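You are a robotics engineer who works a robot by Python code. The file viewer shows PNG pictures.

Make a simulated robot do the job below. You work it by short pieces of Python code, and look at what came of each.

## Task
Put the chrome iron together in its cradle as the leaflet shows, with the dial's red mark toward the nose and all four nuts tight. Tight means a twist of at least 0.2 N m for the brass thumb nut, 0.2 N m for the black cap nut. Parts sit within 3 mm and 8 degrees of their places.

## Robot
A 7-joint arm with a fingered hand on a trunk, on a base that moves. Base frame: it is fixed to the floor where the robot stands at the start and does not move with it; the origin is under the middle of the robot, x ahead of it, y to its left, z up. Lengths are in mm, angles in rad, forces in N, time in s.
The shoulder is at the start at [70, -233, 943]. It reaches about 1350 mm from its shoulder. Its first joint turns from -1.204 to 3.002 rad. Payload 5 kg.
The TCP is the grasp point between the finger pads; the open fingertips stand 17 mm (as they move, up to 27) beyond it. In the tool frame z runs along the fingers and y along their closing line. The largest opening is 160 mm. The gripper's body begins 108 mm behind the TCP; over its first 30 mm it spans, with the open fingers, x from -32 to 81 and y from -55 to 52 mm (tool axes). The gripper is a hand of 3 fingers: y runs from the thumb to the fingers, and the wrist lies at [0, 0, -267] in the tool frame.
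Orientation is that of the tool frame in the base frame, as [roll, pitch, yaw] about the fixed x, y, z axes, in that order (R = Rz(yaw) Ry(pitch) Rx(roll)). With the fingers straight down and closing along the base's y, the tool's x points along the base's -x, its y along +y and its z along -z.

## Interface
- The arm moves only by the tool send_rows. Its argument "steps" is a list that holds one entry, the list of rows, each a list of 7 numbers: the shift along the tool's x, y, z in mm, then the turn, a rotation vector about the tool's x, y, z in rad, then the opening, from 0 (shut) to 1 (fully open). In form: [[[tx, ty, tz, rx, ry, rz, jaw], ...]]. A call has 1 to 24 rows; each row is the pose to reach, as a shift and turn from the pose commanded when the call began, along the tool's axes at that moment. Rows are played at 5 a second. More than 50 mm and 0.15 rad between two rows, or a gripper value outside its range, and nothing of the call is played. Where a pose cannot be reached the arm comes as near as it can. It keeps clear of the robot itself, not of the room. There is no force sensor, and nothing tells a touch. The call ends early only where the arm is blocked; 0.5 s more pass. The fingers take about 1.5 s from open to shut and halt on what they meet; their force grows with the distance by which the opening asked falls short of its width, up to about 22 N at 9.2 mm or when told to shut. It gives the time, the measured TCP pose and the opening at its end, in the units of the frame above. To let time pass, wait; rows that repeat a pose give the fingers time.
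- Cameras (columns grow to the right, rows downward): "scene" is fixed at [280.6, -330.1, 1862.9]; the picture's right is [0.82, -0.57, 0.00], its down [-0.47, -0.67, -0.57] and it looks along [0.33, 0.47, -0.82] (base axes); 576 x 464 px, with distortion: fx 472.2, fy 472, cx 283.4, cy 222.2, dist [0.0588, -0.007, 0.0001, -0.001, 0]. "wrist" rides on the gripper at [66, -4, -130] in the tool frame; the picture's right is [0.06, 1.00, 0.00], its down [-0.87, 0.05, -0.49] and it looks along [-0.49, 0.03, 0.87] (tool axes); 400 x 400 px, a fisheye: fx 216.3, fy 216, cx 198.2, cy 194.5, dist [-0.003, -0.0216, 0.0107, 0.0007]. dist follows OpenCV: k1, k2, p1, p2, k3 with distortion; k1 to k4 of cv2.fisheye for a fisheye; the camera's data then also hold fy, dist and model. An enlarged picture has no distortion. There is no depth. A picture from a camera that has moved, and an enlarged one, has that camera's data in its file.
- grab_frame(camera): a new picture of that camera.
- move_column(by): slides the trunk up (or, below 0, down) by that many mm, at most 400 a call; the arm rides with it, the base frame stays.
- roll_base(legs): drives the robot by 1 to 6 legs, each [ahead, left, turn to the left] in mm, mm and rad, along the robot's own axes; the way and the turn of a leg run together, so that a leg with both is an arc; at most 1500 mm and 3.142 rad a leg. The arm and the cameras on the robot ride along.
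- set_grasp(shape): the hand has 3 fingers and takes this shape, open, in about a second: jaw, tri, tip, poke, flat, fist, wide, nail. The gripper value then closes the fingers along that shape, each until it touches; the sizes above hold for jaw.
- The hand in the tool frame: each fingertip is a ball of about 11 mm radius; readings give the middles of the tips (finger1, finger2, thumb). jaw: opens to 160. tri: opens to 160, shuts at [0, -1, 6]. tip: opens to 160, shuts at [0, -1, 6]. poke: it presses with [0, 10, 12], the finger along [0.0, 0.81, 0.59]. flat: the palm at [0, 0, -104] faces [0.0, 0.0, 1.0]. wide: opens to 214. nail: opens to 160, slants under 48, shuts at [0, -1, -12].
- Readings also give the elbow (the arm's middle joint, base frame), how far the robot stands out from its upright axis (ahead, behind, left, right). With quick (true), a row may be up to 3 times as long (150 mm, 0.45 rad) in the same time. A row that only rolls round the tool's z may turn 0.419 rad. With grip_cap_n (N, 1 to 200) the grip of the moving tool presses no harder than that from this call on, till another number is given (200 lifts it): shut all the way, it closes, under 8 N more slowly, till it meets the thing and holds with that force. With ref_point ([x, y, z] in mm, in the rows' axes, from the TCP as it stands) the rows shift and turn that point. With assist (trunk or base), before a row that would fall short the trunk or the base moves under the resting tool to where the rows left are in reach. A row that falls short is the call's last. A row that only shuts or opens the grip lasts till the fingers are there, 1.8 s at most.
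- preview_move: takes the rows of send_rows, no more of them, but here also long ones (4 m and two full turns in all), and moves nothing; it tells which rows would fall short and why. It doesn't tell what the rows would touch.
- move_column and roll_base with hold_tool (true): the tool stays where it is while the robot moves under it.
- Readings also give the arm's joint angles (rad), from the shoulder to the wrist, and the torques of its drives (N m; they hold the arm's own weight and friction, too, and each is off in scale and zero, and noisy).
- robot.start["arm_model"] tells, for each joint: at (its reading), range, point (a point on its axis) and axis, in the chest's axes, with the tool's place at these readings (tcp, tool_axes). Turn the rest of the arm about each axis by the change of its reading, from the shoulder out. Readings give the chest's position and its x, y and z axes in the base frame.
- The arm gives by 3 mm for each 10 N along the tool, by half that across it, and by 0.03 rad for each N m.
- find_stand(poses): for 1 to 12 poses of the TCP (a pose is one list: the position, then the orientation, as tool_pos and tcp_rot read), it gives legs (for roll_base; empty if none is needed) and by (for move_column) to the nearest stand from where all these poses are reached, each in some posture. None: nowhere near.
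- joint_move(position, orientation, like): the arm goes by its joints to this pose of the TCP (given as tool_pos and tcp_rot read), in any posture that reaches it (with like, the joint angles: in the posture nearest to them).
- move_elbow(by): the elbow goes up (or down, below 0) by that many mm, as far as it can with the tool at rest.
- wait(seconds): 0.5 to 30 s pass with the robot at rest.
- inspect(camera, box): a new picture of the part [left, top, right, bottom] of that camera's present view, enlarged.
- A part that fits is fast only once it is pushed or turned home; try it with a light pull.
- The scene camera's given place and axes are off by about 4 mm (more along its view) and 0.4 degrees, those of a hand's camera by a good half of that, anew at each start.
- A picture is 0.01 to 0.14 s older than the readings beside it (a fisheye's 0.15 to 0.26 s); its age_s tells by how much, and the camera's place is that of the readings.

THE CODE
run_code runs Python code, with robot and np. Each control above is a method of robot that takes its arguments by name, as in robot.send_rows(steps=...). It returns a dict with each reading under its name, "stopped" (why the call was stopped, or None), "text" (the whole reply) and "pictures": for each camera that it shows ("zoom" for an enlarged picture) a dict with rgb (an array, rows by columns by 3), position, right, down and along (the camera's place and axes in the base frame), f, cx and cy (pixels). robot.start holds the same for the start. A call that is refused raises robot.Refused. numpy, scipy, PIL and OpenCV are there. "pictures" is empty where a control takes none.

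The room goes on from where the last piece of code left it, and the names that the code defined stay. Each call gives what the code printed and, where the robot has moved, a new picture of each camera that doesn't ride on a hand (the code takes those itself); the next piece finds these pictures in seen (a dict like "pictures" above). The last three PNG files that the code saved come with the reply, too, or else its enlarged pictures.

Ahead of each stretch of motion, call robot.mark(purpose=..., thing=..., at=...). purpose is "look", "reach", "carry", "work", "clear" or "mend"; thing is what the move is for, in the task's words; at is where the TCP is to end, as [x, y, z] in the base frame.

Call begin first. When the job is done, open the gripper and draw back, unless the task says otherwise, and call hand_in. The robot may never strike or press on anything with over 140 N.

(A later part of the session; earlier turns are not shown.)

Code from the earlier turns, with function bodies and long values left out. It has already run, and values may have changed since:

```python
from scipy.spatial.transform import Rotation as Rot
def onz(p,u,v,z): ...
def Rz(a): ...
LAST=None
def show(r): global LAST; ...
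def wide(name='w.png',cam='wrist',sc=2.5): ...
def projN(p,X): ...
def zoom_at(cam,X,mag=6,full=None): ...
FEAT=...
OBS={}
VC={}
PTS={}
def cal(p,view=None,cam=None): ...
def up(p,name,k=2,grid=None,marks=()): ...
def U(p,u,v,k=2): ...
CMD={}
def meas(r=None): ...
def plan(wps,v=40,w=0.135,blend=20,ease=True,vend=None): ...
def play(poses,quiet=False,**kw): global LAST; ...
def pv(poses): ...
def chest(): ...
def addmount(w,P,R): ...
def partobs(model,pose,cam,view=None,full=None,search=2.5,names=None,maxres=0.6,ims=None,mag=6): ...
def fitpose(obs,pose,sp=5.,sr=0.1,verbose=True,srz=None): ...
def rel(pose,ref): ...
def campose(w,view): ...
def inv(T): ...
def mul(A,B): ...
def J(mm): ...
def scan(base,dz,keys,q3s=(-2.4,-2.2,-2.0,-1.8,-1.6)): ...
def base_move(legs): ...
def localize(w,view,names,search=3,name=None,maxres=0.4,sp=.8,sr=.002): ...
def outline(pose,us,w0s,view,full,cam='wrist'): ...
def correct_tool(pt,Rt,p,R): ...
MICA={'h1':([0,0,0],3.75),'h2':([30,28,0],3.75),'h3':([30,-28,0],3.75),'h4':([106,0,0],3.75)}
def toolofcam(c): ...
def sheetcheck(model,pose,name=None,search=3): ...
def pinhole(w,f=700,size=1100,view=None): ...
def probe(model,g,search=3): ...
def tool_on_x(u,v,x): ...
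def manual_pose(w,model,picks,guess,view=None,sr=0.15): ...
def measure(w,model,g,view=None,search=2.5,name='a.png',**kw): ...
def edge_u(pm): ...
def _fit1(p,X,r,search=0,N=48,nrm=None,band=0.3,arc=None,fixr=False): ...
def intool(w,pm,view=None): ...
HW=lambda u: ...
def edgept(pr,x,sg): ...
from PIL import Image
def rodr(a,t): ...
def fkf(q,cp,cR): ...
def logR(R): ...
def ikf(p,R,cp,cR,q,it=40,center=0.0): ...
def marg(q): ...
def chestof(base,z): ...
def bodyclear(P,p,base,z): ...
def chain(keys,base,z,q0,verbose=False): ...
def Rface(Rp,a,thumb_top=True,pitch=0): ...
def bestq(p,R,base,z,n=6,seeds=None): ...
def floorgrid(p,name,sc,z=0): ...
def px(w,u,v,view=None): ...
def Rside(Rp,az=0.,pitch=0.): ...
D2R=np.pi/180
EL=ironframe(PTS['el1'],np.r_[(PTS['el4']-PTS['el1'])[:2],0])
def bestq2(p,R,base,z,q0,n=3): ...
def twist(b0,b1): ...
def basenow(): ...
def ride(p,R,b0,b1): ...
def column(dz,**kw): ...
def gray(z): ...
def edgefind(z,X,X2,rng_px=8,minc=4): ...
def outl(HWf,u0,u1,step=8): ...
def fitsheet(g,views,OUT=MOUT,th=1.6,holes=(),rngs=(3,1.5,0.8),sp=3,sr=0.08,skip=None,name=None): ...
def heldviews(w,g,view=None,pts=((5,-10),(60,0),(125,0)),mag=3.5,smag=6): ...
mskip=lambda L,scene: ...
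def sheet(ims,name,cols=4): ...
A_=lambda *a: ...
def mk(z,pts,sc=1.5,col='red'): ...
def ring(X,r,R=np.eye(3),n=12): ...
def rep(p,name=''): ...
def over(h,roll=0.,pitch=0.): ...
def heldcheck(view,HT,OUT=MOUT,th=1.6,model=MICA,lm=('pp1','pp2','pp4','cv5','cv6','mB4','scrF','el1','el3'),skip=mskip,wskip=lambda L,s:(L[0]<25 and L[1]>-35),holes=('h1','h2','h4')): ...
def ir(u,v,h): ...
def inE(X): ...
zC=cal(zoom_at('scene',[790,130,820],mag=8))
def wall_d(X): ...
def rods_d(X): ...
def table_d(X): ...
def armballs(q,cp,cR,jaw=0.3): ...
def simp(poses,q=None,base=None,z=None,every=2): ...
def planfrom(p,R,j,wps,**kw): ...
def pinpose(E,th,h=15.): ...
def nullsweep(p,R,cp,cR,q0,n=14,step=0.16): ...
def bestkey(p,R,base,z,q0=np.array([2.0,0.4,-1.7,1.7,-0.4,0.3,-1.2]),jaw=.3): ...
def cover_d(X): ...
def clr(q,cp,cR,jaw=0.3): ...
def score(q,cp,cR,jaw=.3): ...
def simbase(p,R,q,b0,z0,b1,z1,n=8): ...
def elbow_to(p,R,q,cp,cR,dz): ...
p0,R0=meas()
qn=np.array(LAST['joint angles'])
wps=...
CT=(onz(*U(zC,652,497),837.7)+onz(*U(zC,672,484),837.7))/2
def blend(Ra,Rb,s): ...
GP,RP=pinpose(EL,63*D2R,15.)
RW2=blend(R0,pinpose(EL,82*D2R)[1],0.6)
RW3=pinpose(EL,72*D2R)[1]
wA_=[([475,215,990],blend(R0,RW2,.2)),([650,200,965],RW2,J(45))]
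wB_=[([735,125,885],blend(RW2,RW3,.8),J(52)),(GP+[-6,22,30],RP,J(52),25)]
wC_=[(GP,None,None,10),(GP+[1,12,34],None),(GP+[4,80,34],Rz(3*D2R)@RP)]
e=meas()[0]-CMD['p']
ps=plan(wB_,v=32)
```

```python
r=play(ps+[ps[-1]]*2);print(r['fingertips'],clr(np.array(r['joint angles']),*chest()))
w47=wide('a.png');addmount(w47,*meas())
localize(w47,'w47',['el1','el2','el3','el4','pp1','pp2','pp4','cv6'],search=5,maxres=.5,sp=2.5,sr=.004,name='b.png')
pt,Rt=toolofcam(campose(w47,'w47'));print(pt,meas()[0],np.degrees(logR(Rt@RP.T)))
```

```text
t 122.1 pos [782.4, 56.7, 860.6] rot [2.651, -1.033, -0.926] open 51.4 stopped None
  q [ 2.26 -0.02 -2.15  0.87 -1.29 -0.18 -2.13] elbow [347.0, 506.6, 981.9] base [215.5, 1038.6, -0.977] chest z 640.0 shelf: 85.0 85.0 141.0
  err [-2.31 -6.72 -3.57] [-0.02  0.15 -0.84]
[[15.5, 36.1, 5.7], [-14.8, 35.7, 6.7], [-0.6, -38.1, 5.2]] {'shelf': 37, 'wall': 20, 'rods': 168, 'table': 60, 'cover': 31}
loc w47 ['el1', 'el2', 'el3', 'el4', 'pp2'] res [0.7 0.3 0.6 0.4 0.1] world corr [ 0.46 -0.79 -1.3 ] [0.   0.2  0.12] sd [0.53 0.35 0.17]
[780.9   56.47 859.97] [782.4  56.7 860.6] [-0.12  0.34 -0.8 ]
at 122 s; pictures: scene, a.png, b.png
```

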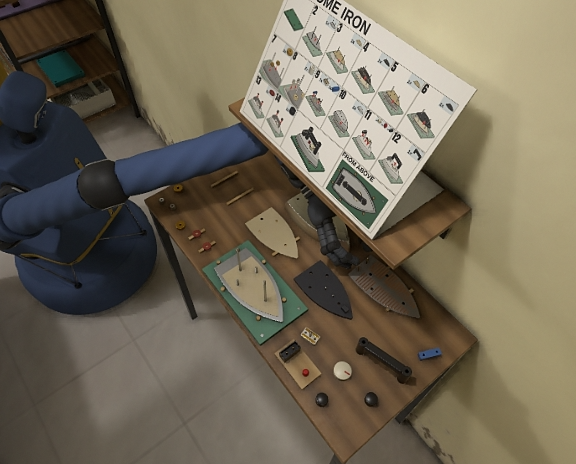

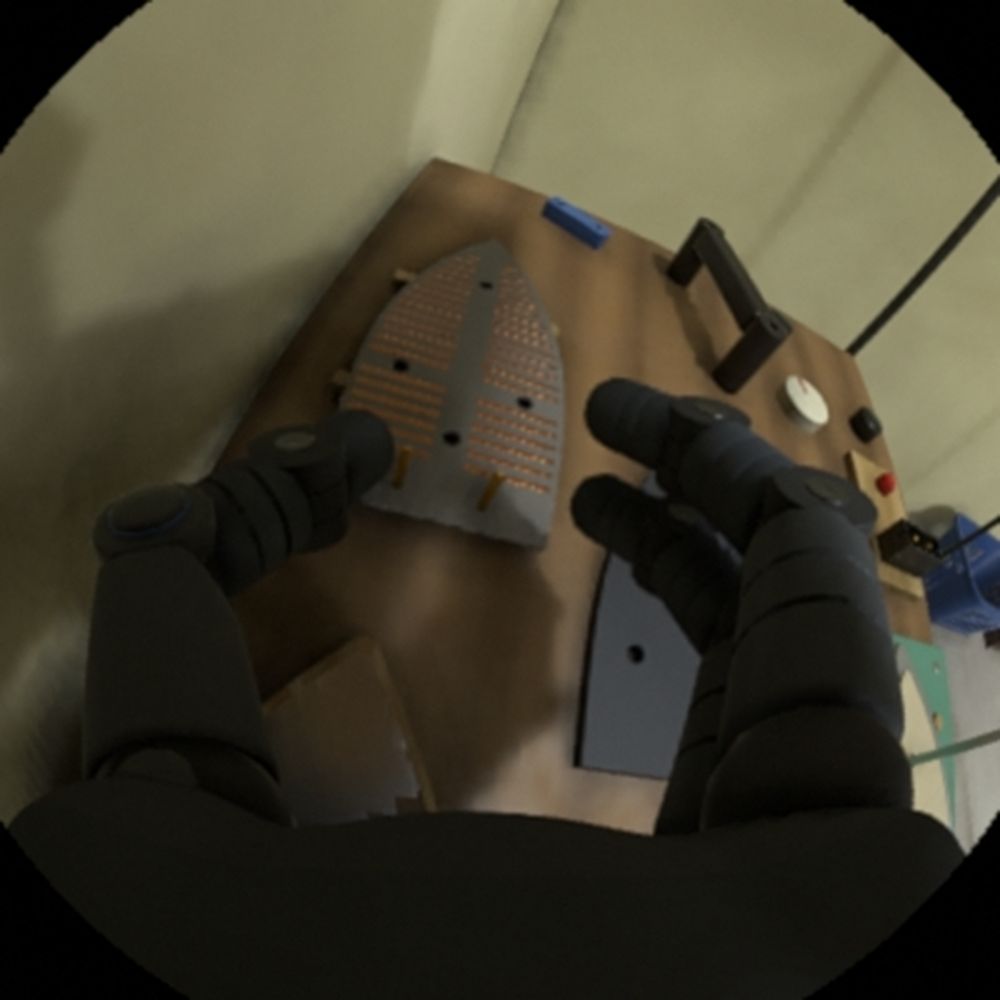

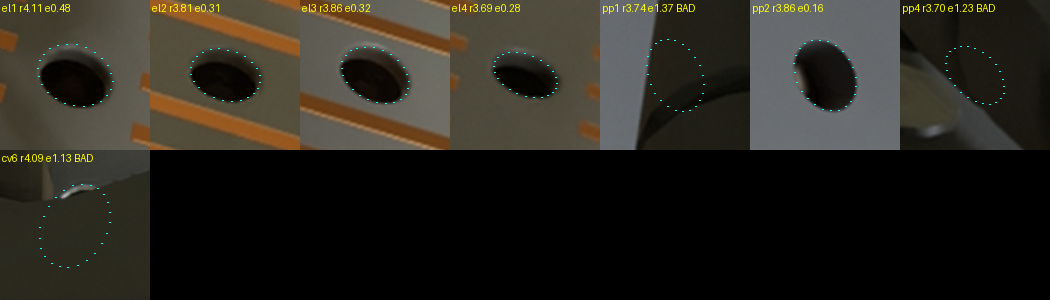

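```python
tp,tR=correct_tool(pt,Rt,GP,RP)
r=play(plan([(tp+[0,2,10],tR,J(46),14),(tp,None,J(43),7)])+[(tp,tR,J(43))]*2);print(r['fingertips'])
w48=wide('a.png');addmount(w48,*meas())
localize(w48,'w48',['el1','el2','el3','el4','pp1','pp2','pp4'],search=4,maxres=.5,sp=2.5,sr=.004)
pt,Rt=toolofcam(campose(w48,'w48'));tips=np.array(r['fingertips'])
def sil(z,X,r,n=24):
    d=X-z['position'];D=np.linalg.norm(d);d/=D;a=np.cross(d,[0,0,1.]);a/=np.linalg.norm(a);b=np.cross(d,a);c=X-d*r*r/D;rr=r*np.sqrt(1-r*r/D/D)
    return [c+rr*(a*np.cos(t)+b*np.sin(t)) for t in np.arange(n)*2*np.pi/n]
TIPS=[pt+Rt@t for t in ([15,32,6],[-15,32,6],[0,-33.3,5])];print([inE(t) for t in TIPS])
fc=cal(w48,'w48');zw=cal(zoom_at('wrist',pt+Rt@[-7,0,5],mag=3.3,full=fc),'w48');zs=cal(zoom_at('scene',EL[0]+EL[1]@[-30,-10,12],mag=11))
pins=[EL[0]+EL[1]@[-27.9,v,h] for v in (-15.7,16.3) for h in (0,23)]
sheet([mk(z,sil(z,TIPS[0],10.2)+sil(z,TIPS[1],10.2)+sil(z,TIPS[2],11.7)+pins,2) for z in (zw,zs)],'b.png',2)
```

```text
t 123.9 pos [793.3, 42.9, 837.6] rot [2.659, -1.042, -0.92] open 43.8 stopped None
  q [ 2.23 -0.02 -2.16  0.86 -1.25 -0.2  -2.13] elbow [353.7, 495.1, 969.2] base [215.5, 1038.6, -0.979] chest z 639.9 shelf: 107.0 107.0 164.0
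  err [-1.21 -5.46 -0.76] [-0.41 -0.01 -0.9 ]
[[15.3, 31.8, 6.7], [-14.3, 31.8, 6.1], [-0.6, -34.4, 5.0]]
loc w48 ['el1', 'el2', 'el4'] res [0.1 0.2 0.1] world corr [-0.88  0.02  1.59] [-0.04  0.1   0.  ] sd [0.49 0.41 0.62]
[array([-15.3, -23.4,  46.4]), array([-28.5, -31.1,  20.6]), array([-29.3,  35.9,  18.6])]
at 124 s; pictures: scene, a.png
```

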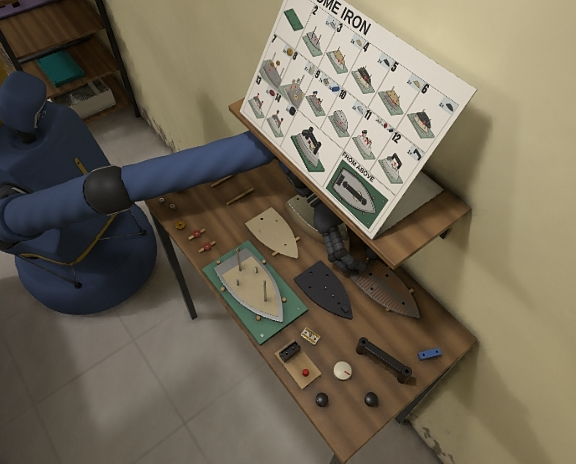

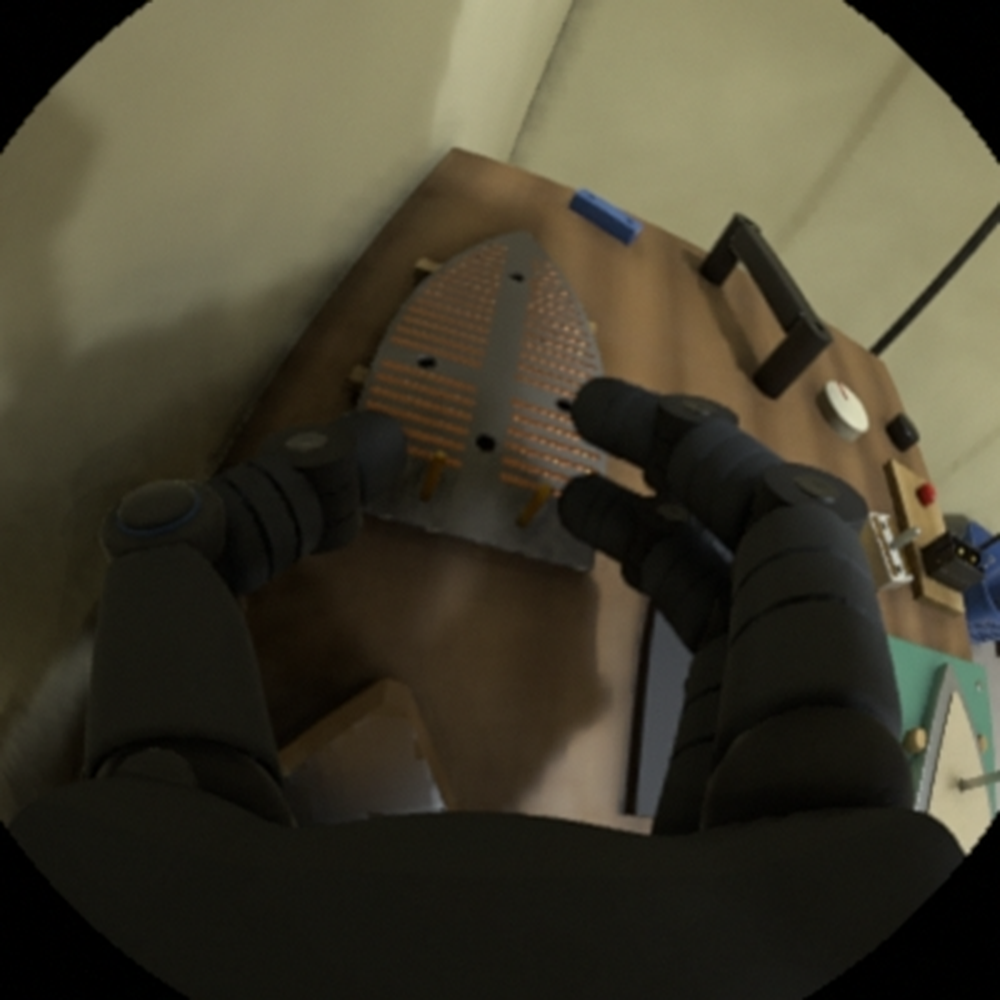

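```python
Image.fromarray(mk(zw,sil(zw,TIPS[0],10.2)+sil(zw,TIPS[1],10.2)+sil(zw,TIPS[2],11.7)+pins,2.5)).save('b.png')
Image.fromarray(mk(zs,sil(zs,TIPS[0],10.2)+sil(zs,TIPS[1],10.2)+sil(zs,TIPS[2],11.7)+pins,2)).save('c.png')
```

```text
at 124 s; pictures: b.png, c.png
```

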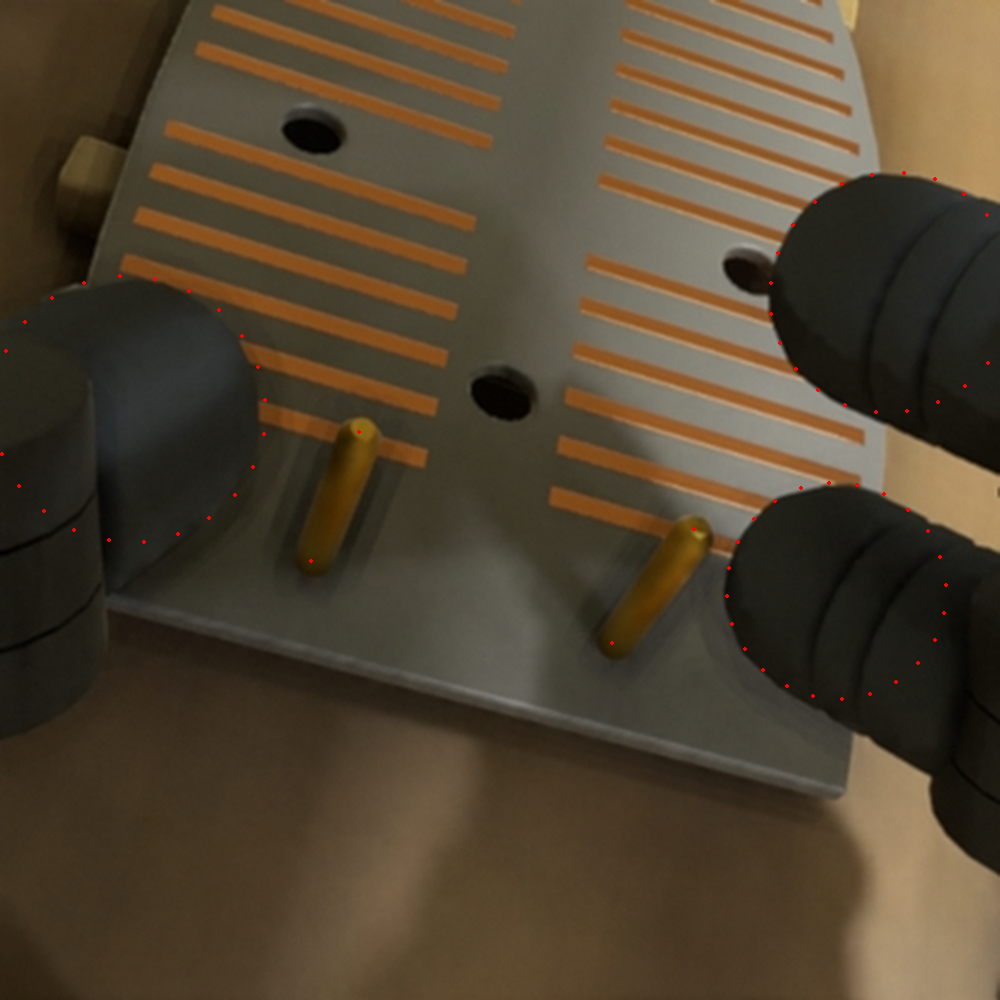

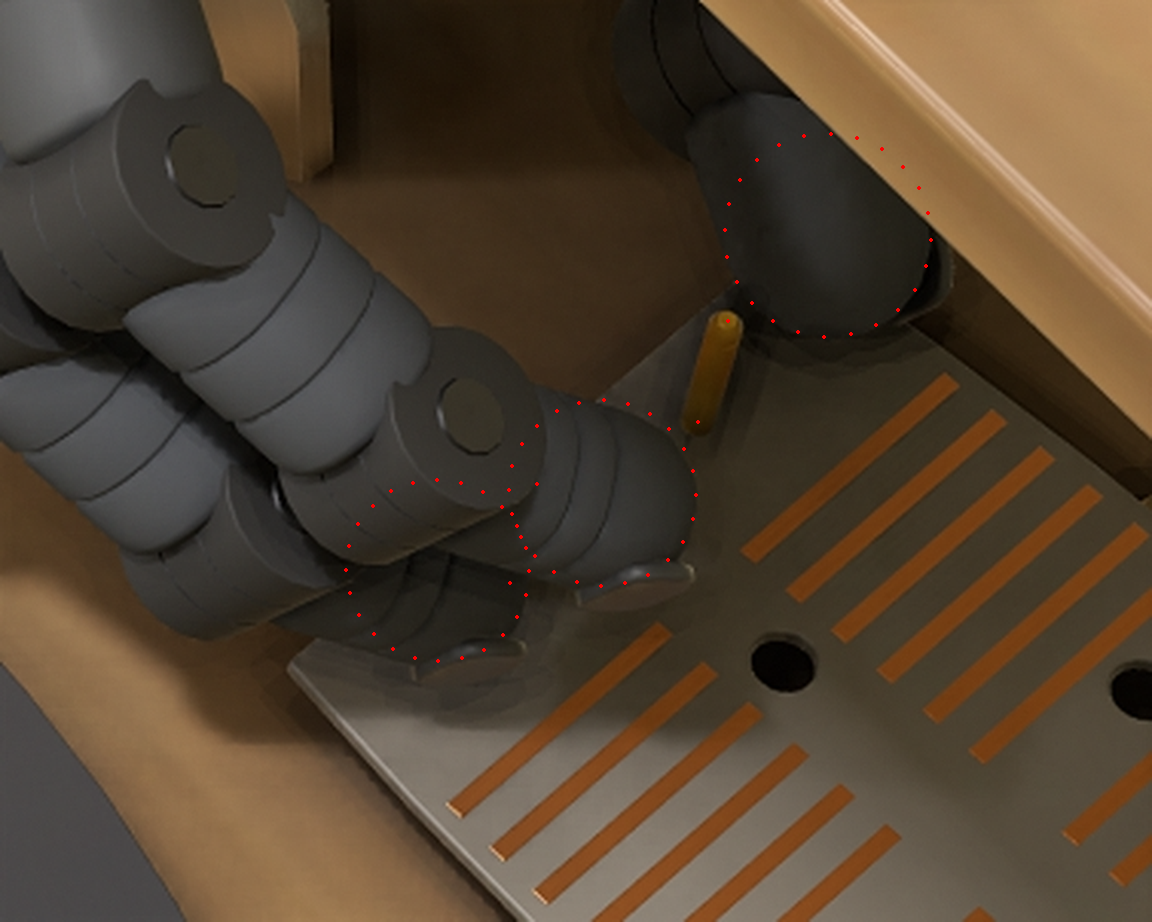

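```python
tp=CMD['p']+EL[1]@[1.0,-1.35,-4.6];tR=CMD['R']
r=play([(tp,tR,J(43)),(tp,tR,J(39))],quiet=True)
r=play([(tp,tR,0)],grip_cap_n=9);print(r['fingertips'])
robot.mark(purpose='carry',thing='heating element',at=(tp+[4,80,32]).round().tolist())
if r['opening']>26:
    r=play(plan([(tp+[0,0,12],None,0,8),(tp+[1,6,34],None,0,14)]));print(r['fingertips'])
w49=wide('a.png')
```

```text
t 126.1 pos [793.4, 41.0, 833.1] rot [2.659, -1.042, -0.92] open 25.6 stopped None
  q [ 2.22 -0.02 -2.16  0.87 -1.25 -0.2  -2.12] elbow [352.7, 493.4, 966.5] base [215.5, 1038.6, -0.977] chest z 640.0 shelf: 111.0 111.0 168.0
  err [ 0.1  -6.2  -0.66] [-0.41 -0.01 -0.9 ]
[[15.1, 19.0, 6.3], [-15.5, 27.2, 6.9], [0.3, -27.6, 6.3]]
at 126 s; pictures: scene, a.png
```

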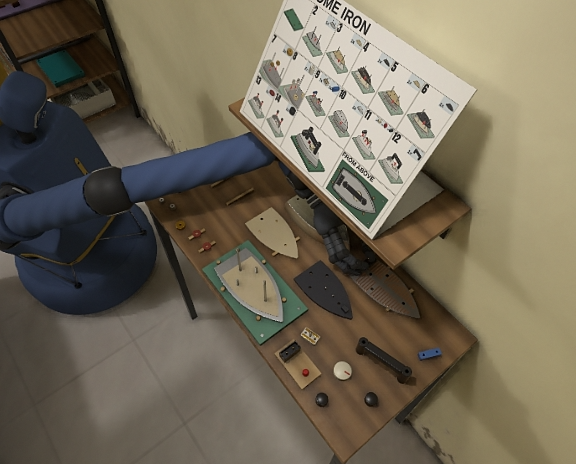

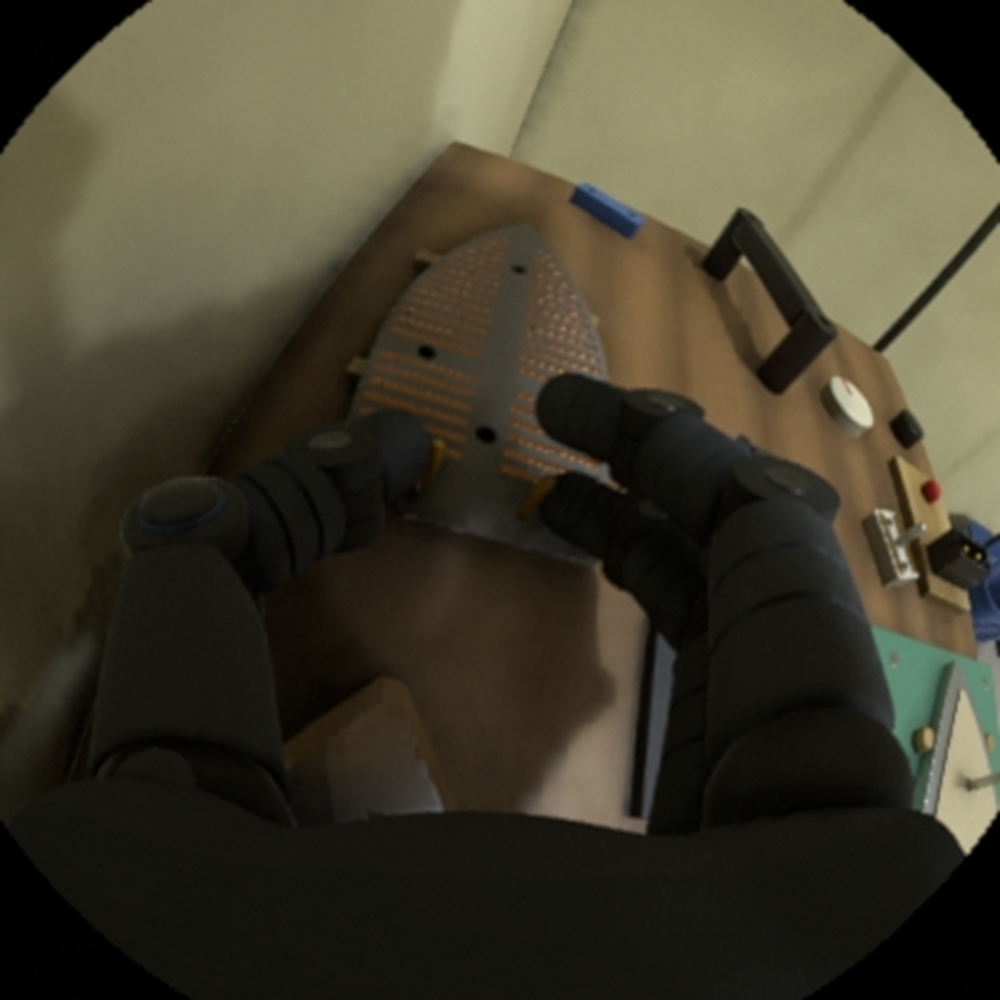

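```python
ELEM=dict(MICA);HCe=mul(inv(campose(w49,None)),EL)
r=play(plan([(tp+[0,0,12],None,0,9),(tp+[1,6,35],None,0,16)]));print(r['fingertips'])
w50=wide('a.png')
```

```text
t 127.4 pos [793.7, 45.7, 867.6] rot [2.662, -1.038, -0.922] open 15.7 stopped None
  q [ 2.24 -0.04 -2.15  0.8  -1.26 -0.16 -2.17] elbow [357.7, 507.1, 972.0] base [215.5, 1038.5, -0.979] chest z 639.9 shelf: 78.0 78.0 133.0
  err [-0.6  -7.5  -1.16] [-0.17  0.06 -0.87]
[[15.1, 5.1, 3.7], [-15.4, 18.3, 6.0], [-0.5, -16.7, 1.6]]
at 127 s; pictures: scene, a.png
```

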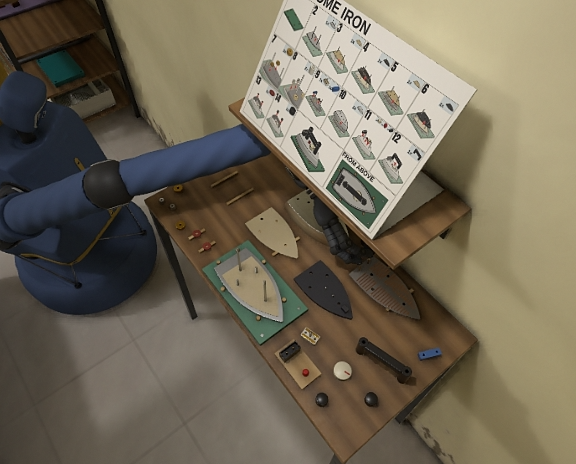

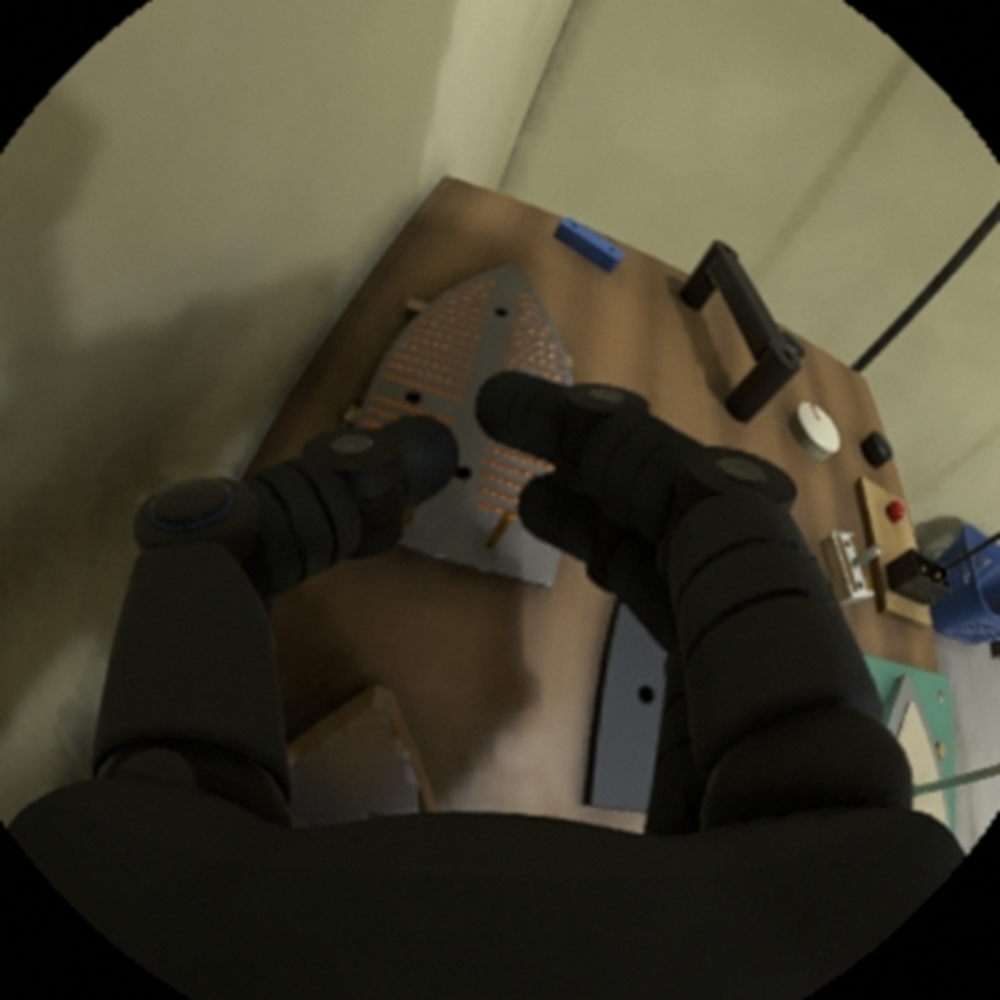

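```python
def EHWf(u): return np.interp(u,[-37.6,-34,-25,-15,-5,5,25,35,45,55,65,75,85,110,120,130,140,150,154],[42.3,42.9,44,45.1,45.75,46.45,46.9,46.8,46.45,45.4,43.85,41.9,39.05,29.65,24.65,19.05,12.8,5.75,2.7])
EOUT=outl(EHWf,-37.6,154)
ob=partobs(ELEM,EL,'scene',search=4);E2=fitpose(ob,EL,sp=np.array([5,5,.05]),sr=0.001);print(rel(E2,EL))
print(LAST['joint torques'])
zs=cal(zoom_at('scene',EL[0]+EL[1]@[30,0,12],mag=6));up(zs,'b.png')
z=pinhole(w49);u,v=projN(z,EL[0]+EL[1]@[-28,0,12]);Image.fromarray(z['rgb'][int(v)-170:int(v)+170,int(u)-250:int(u)+250]).resize((1000,680),Image.BICUBIC).save('c.png')
```

```text
fit n 4 res [2.1 1.  0.4 1.5] sd [0.08 0.07 0.05] [0.06 0.06 0.09]
(array([ 1.99,  1.63, -0.01]), array([-0.  , -0.01, -1.31]))
[59.04, 8.34, 8.22, -13.4, 1.08, -1.48, -0.11]
at 128 s; pictures: b.png, c.png
```

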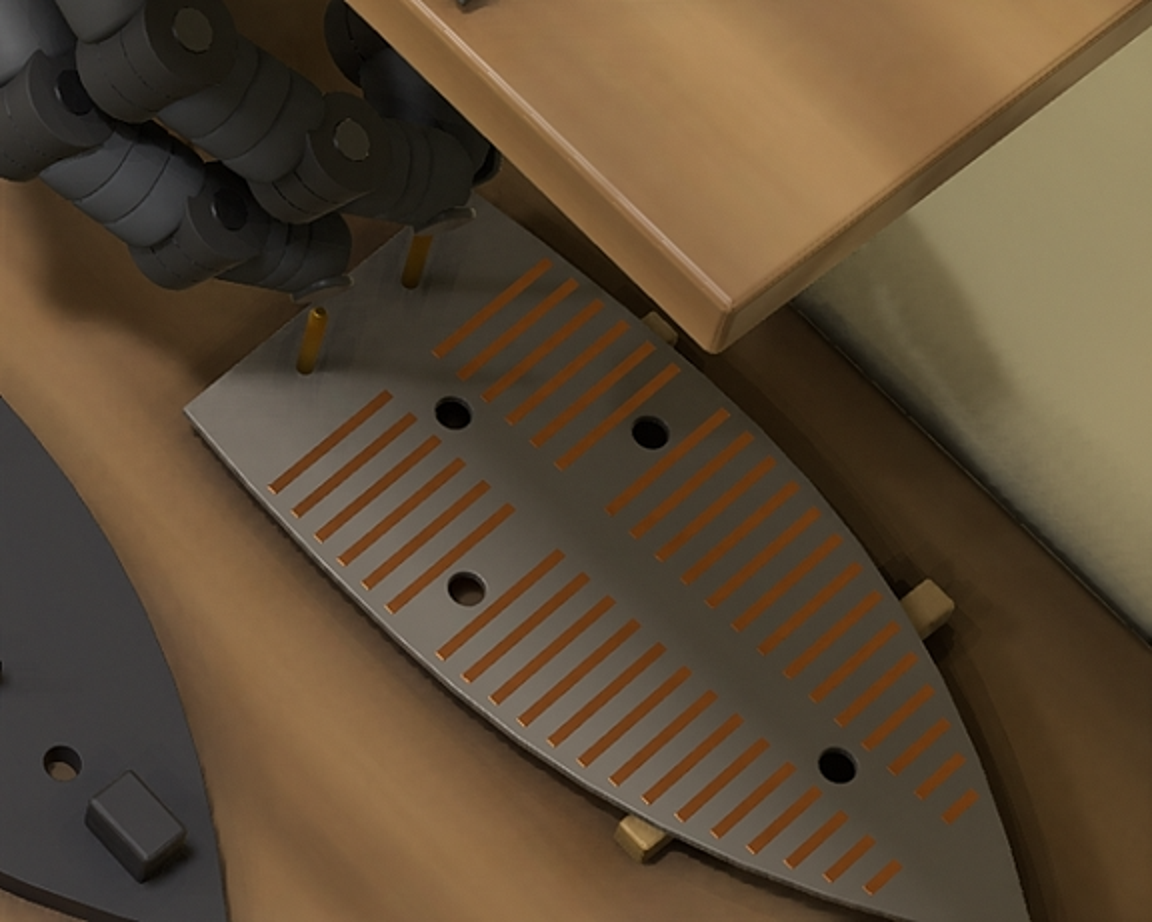

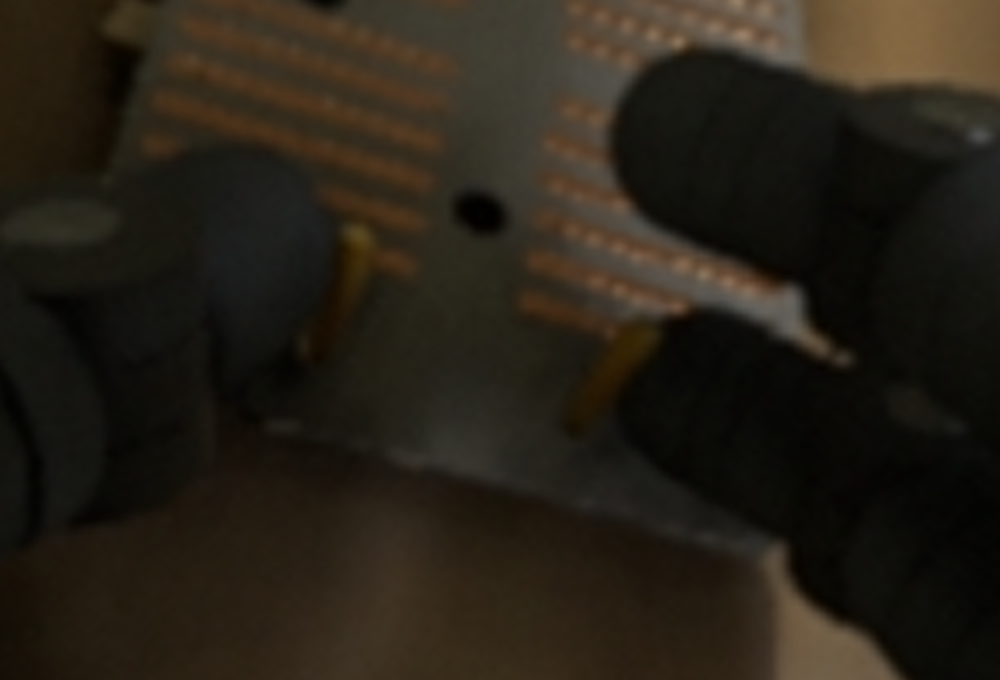

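```python
robot.mark(purpose='mend',thing='heating element',at=GP.round().tolist())
EL0=EL;EL=E2
for n,L in (('el1',[0,0,0]),('el2',[30,28,0]),('el3',[30,-28,0]),('el4',[106,0,0])):
    D=mul(EL,inv(EL0));PTS[n]=D[0]+D[1]@PTS[n];FEAT[n]=(PTS[n].copy(),3.8)
tp=D[0]+D[1]@tp;tR=D[1]@tR
r=play([(CMD['p'],CMD['R'],J(34)),(tp+[0,2,22],tR,J(44))]+planfrom(tp+[0,2,22],tR,J(44),[(tp+[0,0,-1],tR,J(41),9)])+[(tp+[0,0,-1],tR,J(41))]*2,grip_cap_n=200);print(r['fingertips'])
def pincheck(view):
    w=wide('a.png');addmount(w,*meas())
    localize(w,view,['el1','el2','el3','el4'],search=4,maxres=.5,sp=2.5,sr=.004)
    pt,Rt=toolofcam(campose(w,view));o=CMD['jaw']*80
    TIPS=[pt+Rt@t for t in ([15,o+10.5,6],[-15,o+10.5,6],[0,-o-12,5])];print([inE(t) for t in TIPS],'at contact',[inE(pt+Rt@t) for t in ([-15,27.4,6.3],[0,-28,5.6])])
    fc=cal(w,view);zw=cal(zoom_at('wrist',pt+Rt@[-7,0,5],mag=3.3,full=fc),view);zs=cal(zoom_at('scene',EL[0]+EL[1]@[-30,-10,12],mag=11))
    pins=[EL[0]+EL[1]@[-27.9,v,h] for v in (-15.7,16.3) for h in (0,23)]
    sheet([mk(z,sil(z,TIPS[0],10.2)+sil(z,TIPS[1],10.2)+sil(z,TIPS[2],11.7)+pins,s) for z,s in ((zw,2),(zs,1.7))],'b.png',2)
    return w,pt,Rt
w51,pt,Rt=pincheck('w51')
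```

```text
t 129.9 pos [794.5, 37.2, 833.3] rot [2.664, -1.037, -0.941] open 41.4 stopped None
  q [ 2.21 -0.04 -2.16  0.83 -1.26 -0.2  -2.13] elbow [363.4, 497.8, 958.6] base [215.5, 1038.6, -0.977] chest z 640.0 shelf: 112.0 112.0 170.0
  err [-1.46 -8.19  0.56] [-0.08  0.05 -0.55]
[[14.5, 31.5, 6.4], [-14.8, 30.9, 6.8], [-0.2, -33.0, 4.7]]
loc w51 ['el1', 'el4'] res [0.1 0.2] world corr [-2.3  -7.16 -6.27] [0.25 0.09 0.41] sd [0.63 0.58 1.21]
[array([ -6.5, -25.3,  32.8]), array([-19.7, -33.1,   7. ]), array([-21.2,  32.1,   5.5])] at contact [array([-19.9, -29.6,   6. ]), array([-20.1,  27.8,   6.3])]
at 130 s; pictures: scene, a.png, b.png
```

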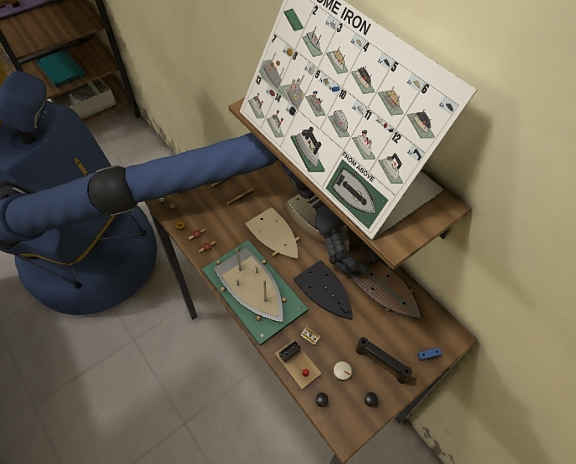

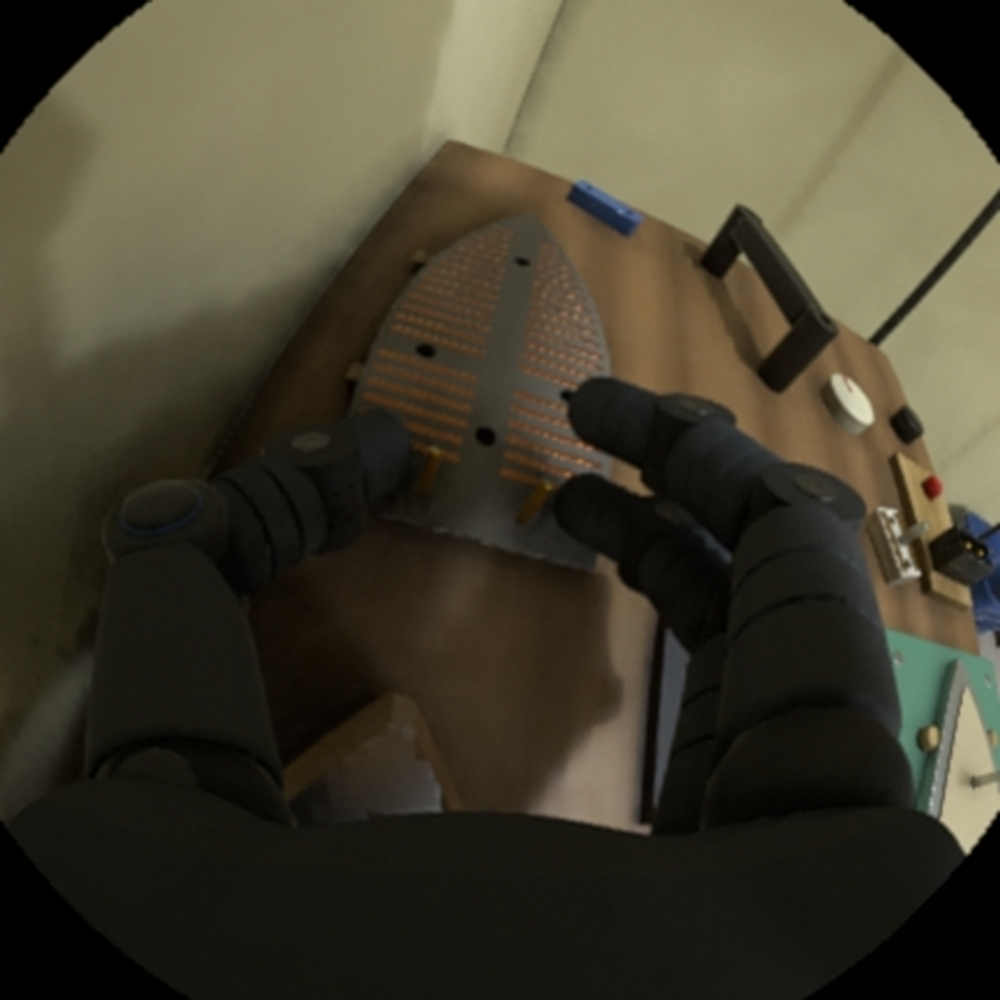

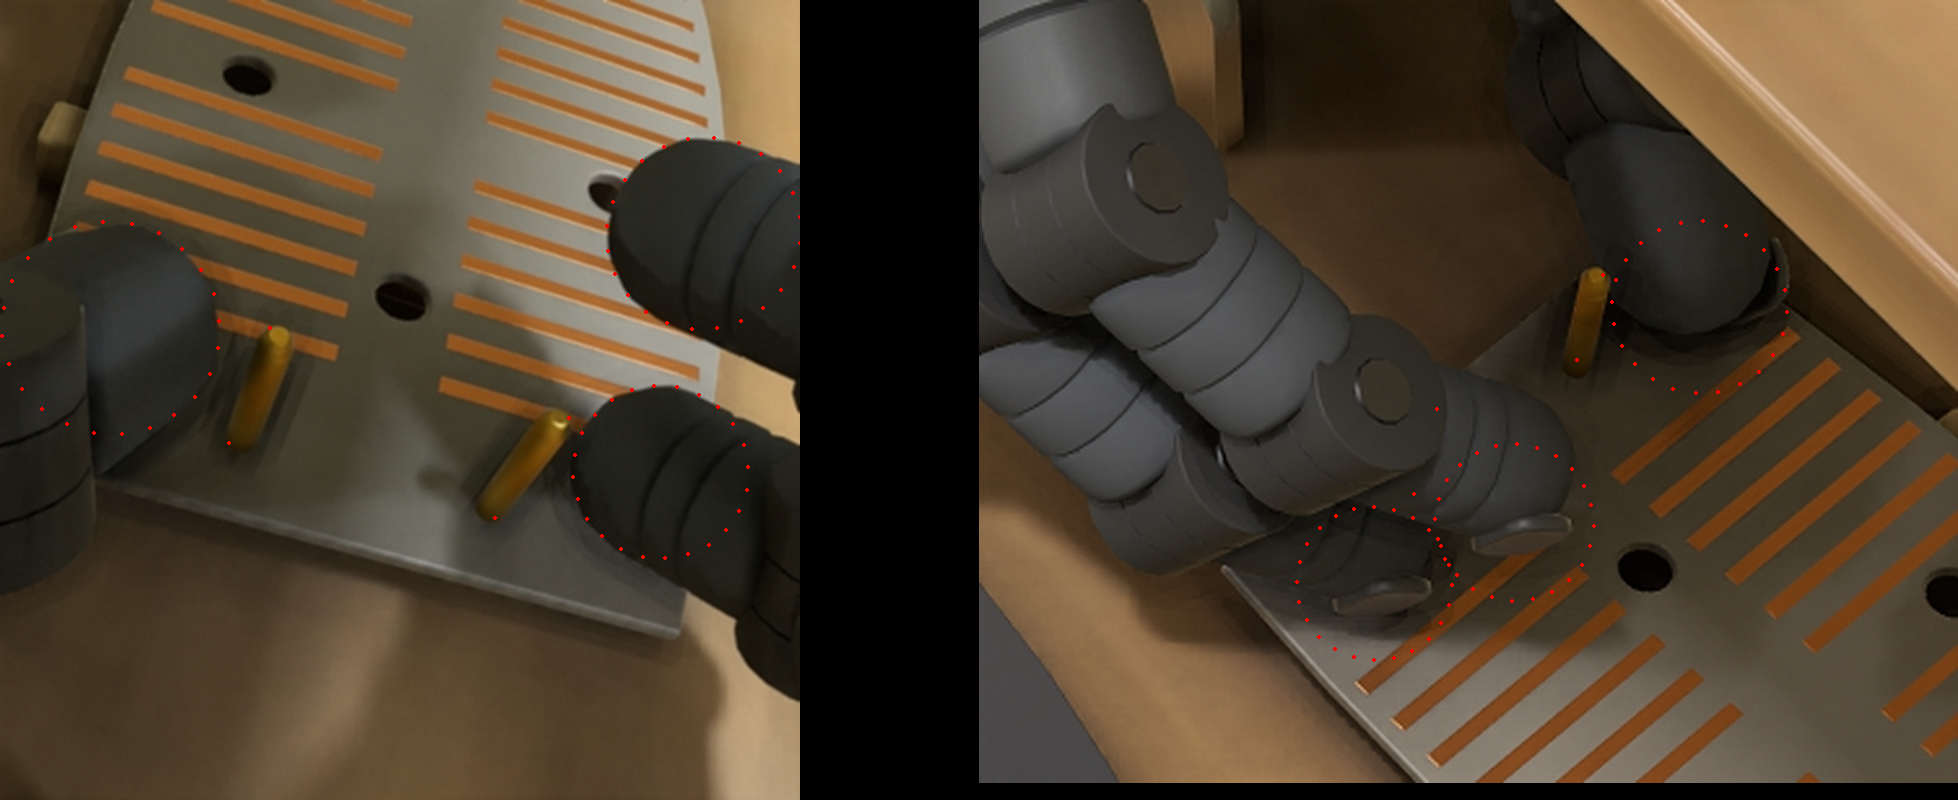

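```python
VC.pop('w51');OBS.pop('w51',None)
fc=cal(w51);pt,Rt=toolofcam(campose(w51,None))
zw=cal(zoom_at('wrist',pt+Rt@[-7,0,5],mag=3.3,full=fc));Image.fromarray(mk(zw,[],2.5)).save('b.png')
ims=[];ob=partobs(ELEM,EL,'wrist',None,w51,search=7,ims=ims,maxres=.7);sheet(ims,'a.png')
zs=cal(zoom_at('scene',EL[0]+EL[1]@[60,10,0],mag=5.5))
E3=fitsheet(EL,[zs],EOUT,2.0,rngs=(3,2,1),skip=lambda L,s:L[0]<0,sp=np.array([3,3,1]),sr=np.array([.03,.03,.03]),holes=partobs(ELEM,EL,'scene',search=4),name='c.png');print(rel(E3,EL))
```

```text
edges 38 inl 34 holes [-2.5 -0.3  0.3  0.5  0.3  2.8  0.9  3.1] sd [0.51 0.29 1.01] [0.27 0.2  0.15]
(array([-0.2 ,  0.41, -1.19]), array([ 0.36, -2.03,  0.02]))
at 130 s; pictures: b.png, a.png, c.png
```

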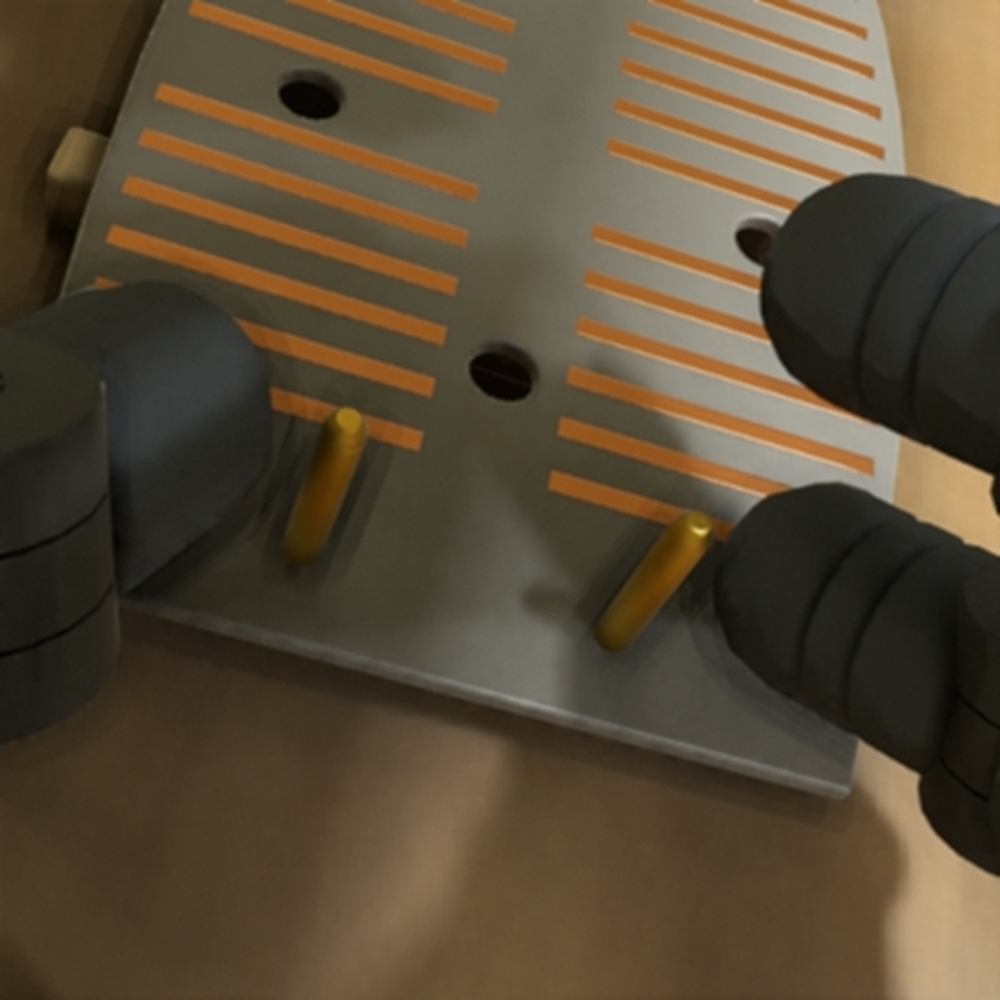

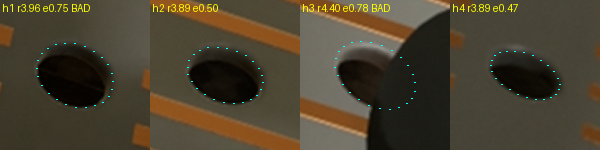

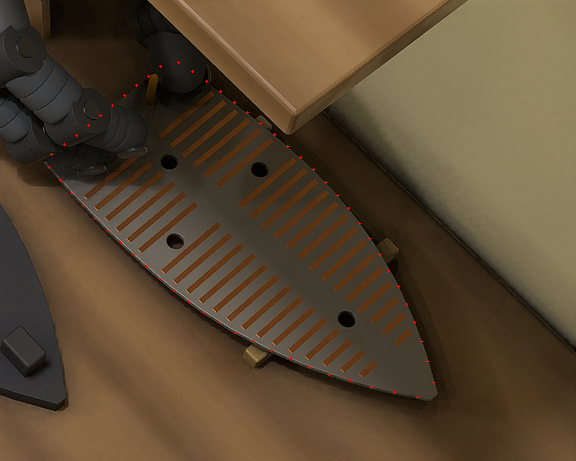

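```python
K=lambda u,v:A_((u+.5)/2.5-.5,(v+.5)/2.5-.5)
pk=[('pf',A_(-27.9,16,23),zw,K(348,417)),('pn',A_(-27.9,-16,23),zw,K(698,523)),('hc',A_(-37.6,-42.3,0),zw,K(850,790)),('h1',A_(0,0,0),zw,K(504,370)),('h2',A_(30,28,0),zw,K(311,94))]+[o for o in ob if o[0]=='h4']
E4=fitpose(pk,E3);print(rel(E4,EL))
def inF(F,X): return (F[1].T@(X-F[0])).round(1)
print([inF(E4,pt+Rt@t) for t in ([15,31,6],[-15,31,6],[0,-32.5,5])],'contact',[inF(E4,pt+Rt@t) for t in ([-15,27.4,6.3],[0,-28,5.6])])
print('DIPs',[inF(E4,pt+Rt@t) for t in ([-15,41,-22],[0,-43,-23])])
zz=[cal(zoom_at('scene',pt+Rt@t,mag=20)) for t in ([-15,34,0],[0,-34,0])];sheet([z['rgb'] for z in zz],'a.png',2)
```

```text
fit n 6 res [0.9 0.5 0.2 0.2 0.9 0.4] sd [0.07 0.25 0.28] [0.11 0.19 0.07]
(array([-0.45,  1.24, -0.25]), array([ 0.05, -1.94, -0.2 ]))
[array([-11.4, -24.2,  40.1]), array([-25.4, -31.9,  14.7]), array([-26.7,  33.3,  13.3])] contact [array([-25.6, -28.4,  13.8]), array([-25.6,  29. ,  14.1])]
DIPs [array([-48.8, -41.3,  30.5]), array([-52.4,  43.7,  24.4])]
at 130 s; pictures: a.png
```

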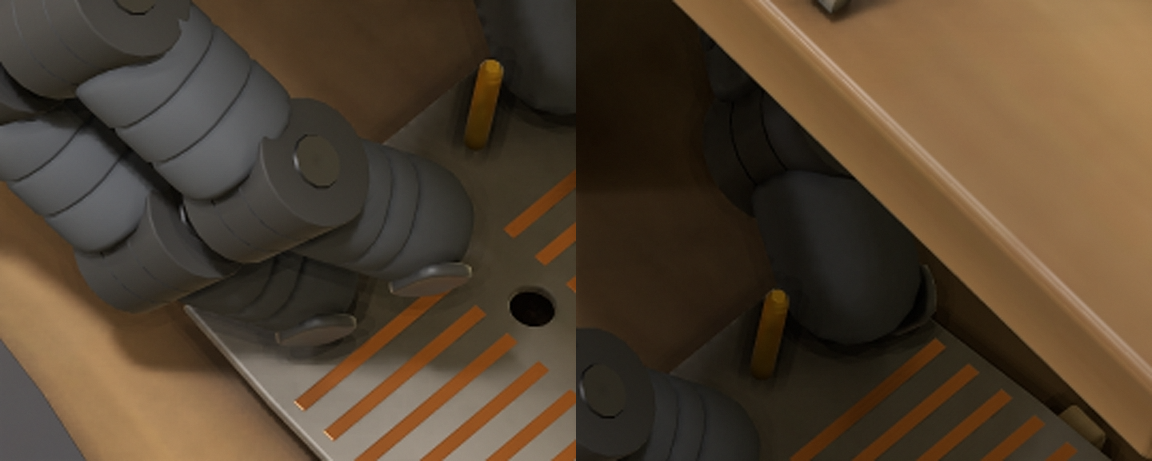

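```python
tp=CMD['p']+EL[1]@[-1.9,0.5,2.9];tR=CMD['R']
r=play([(tp,tR,J(41))]*3)
w52=wide('a.png');fc=cal(w52);pt,Rt=toolofcam(campose(w52,None))
zw=cal(zoom_at('wrist',pt+Rt@[-7,0,5],mag=3.3,full=fc));Image.fromarray(mk(zw,[],2.5)).save('b.png')
ims=[];ob=partobs(ELEM,EL,'wrist',None,w52,search=5,ims=ims,maxres=.8);sheet(ims,'a.png')
```

```text
t 130.6 pos [795.3, 37.7, 834.8] rot [2.664, -1.037, -0.939] open 41.4 stopped None
  q [ 2.21 -0.04 -2.16  0.82 -1.26 -0.19 -2.13] elbow [360.6, 499.7, 960.5] base [215.5, 1038.6, -0.979] chest z 639.9 shelf: 110.0 110.0 167.0
  err [-0.97 -9.63 -0.84] [-0.08  0.05 -0.44]
at 131 s; pictures: scene, b.png, a.png
```

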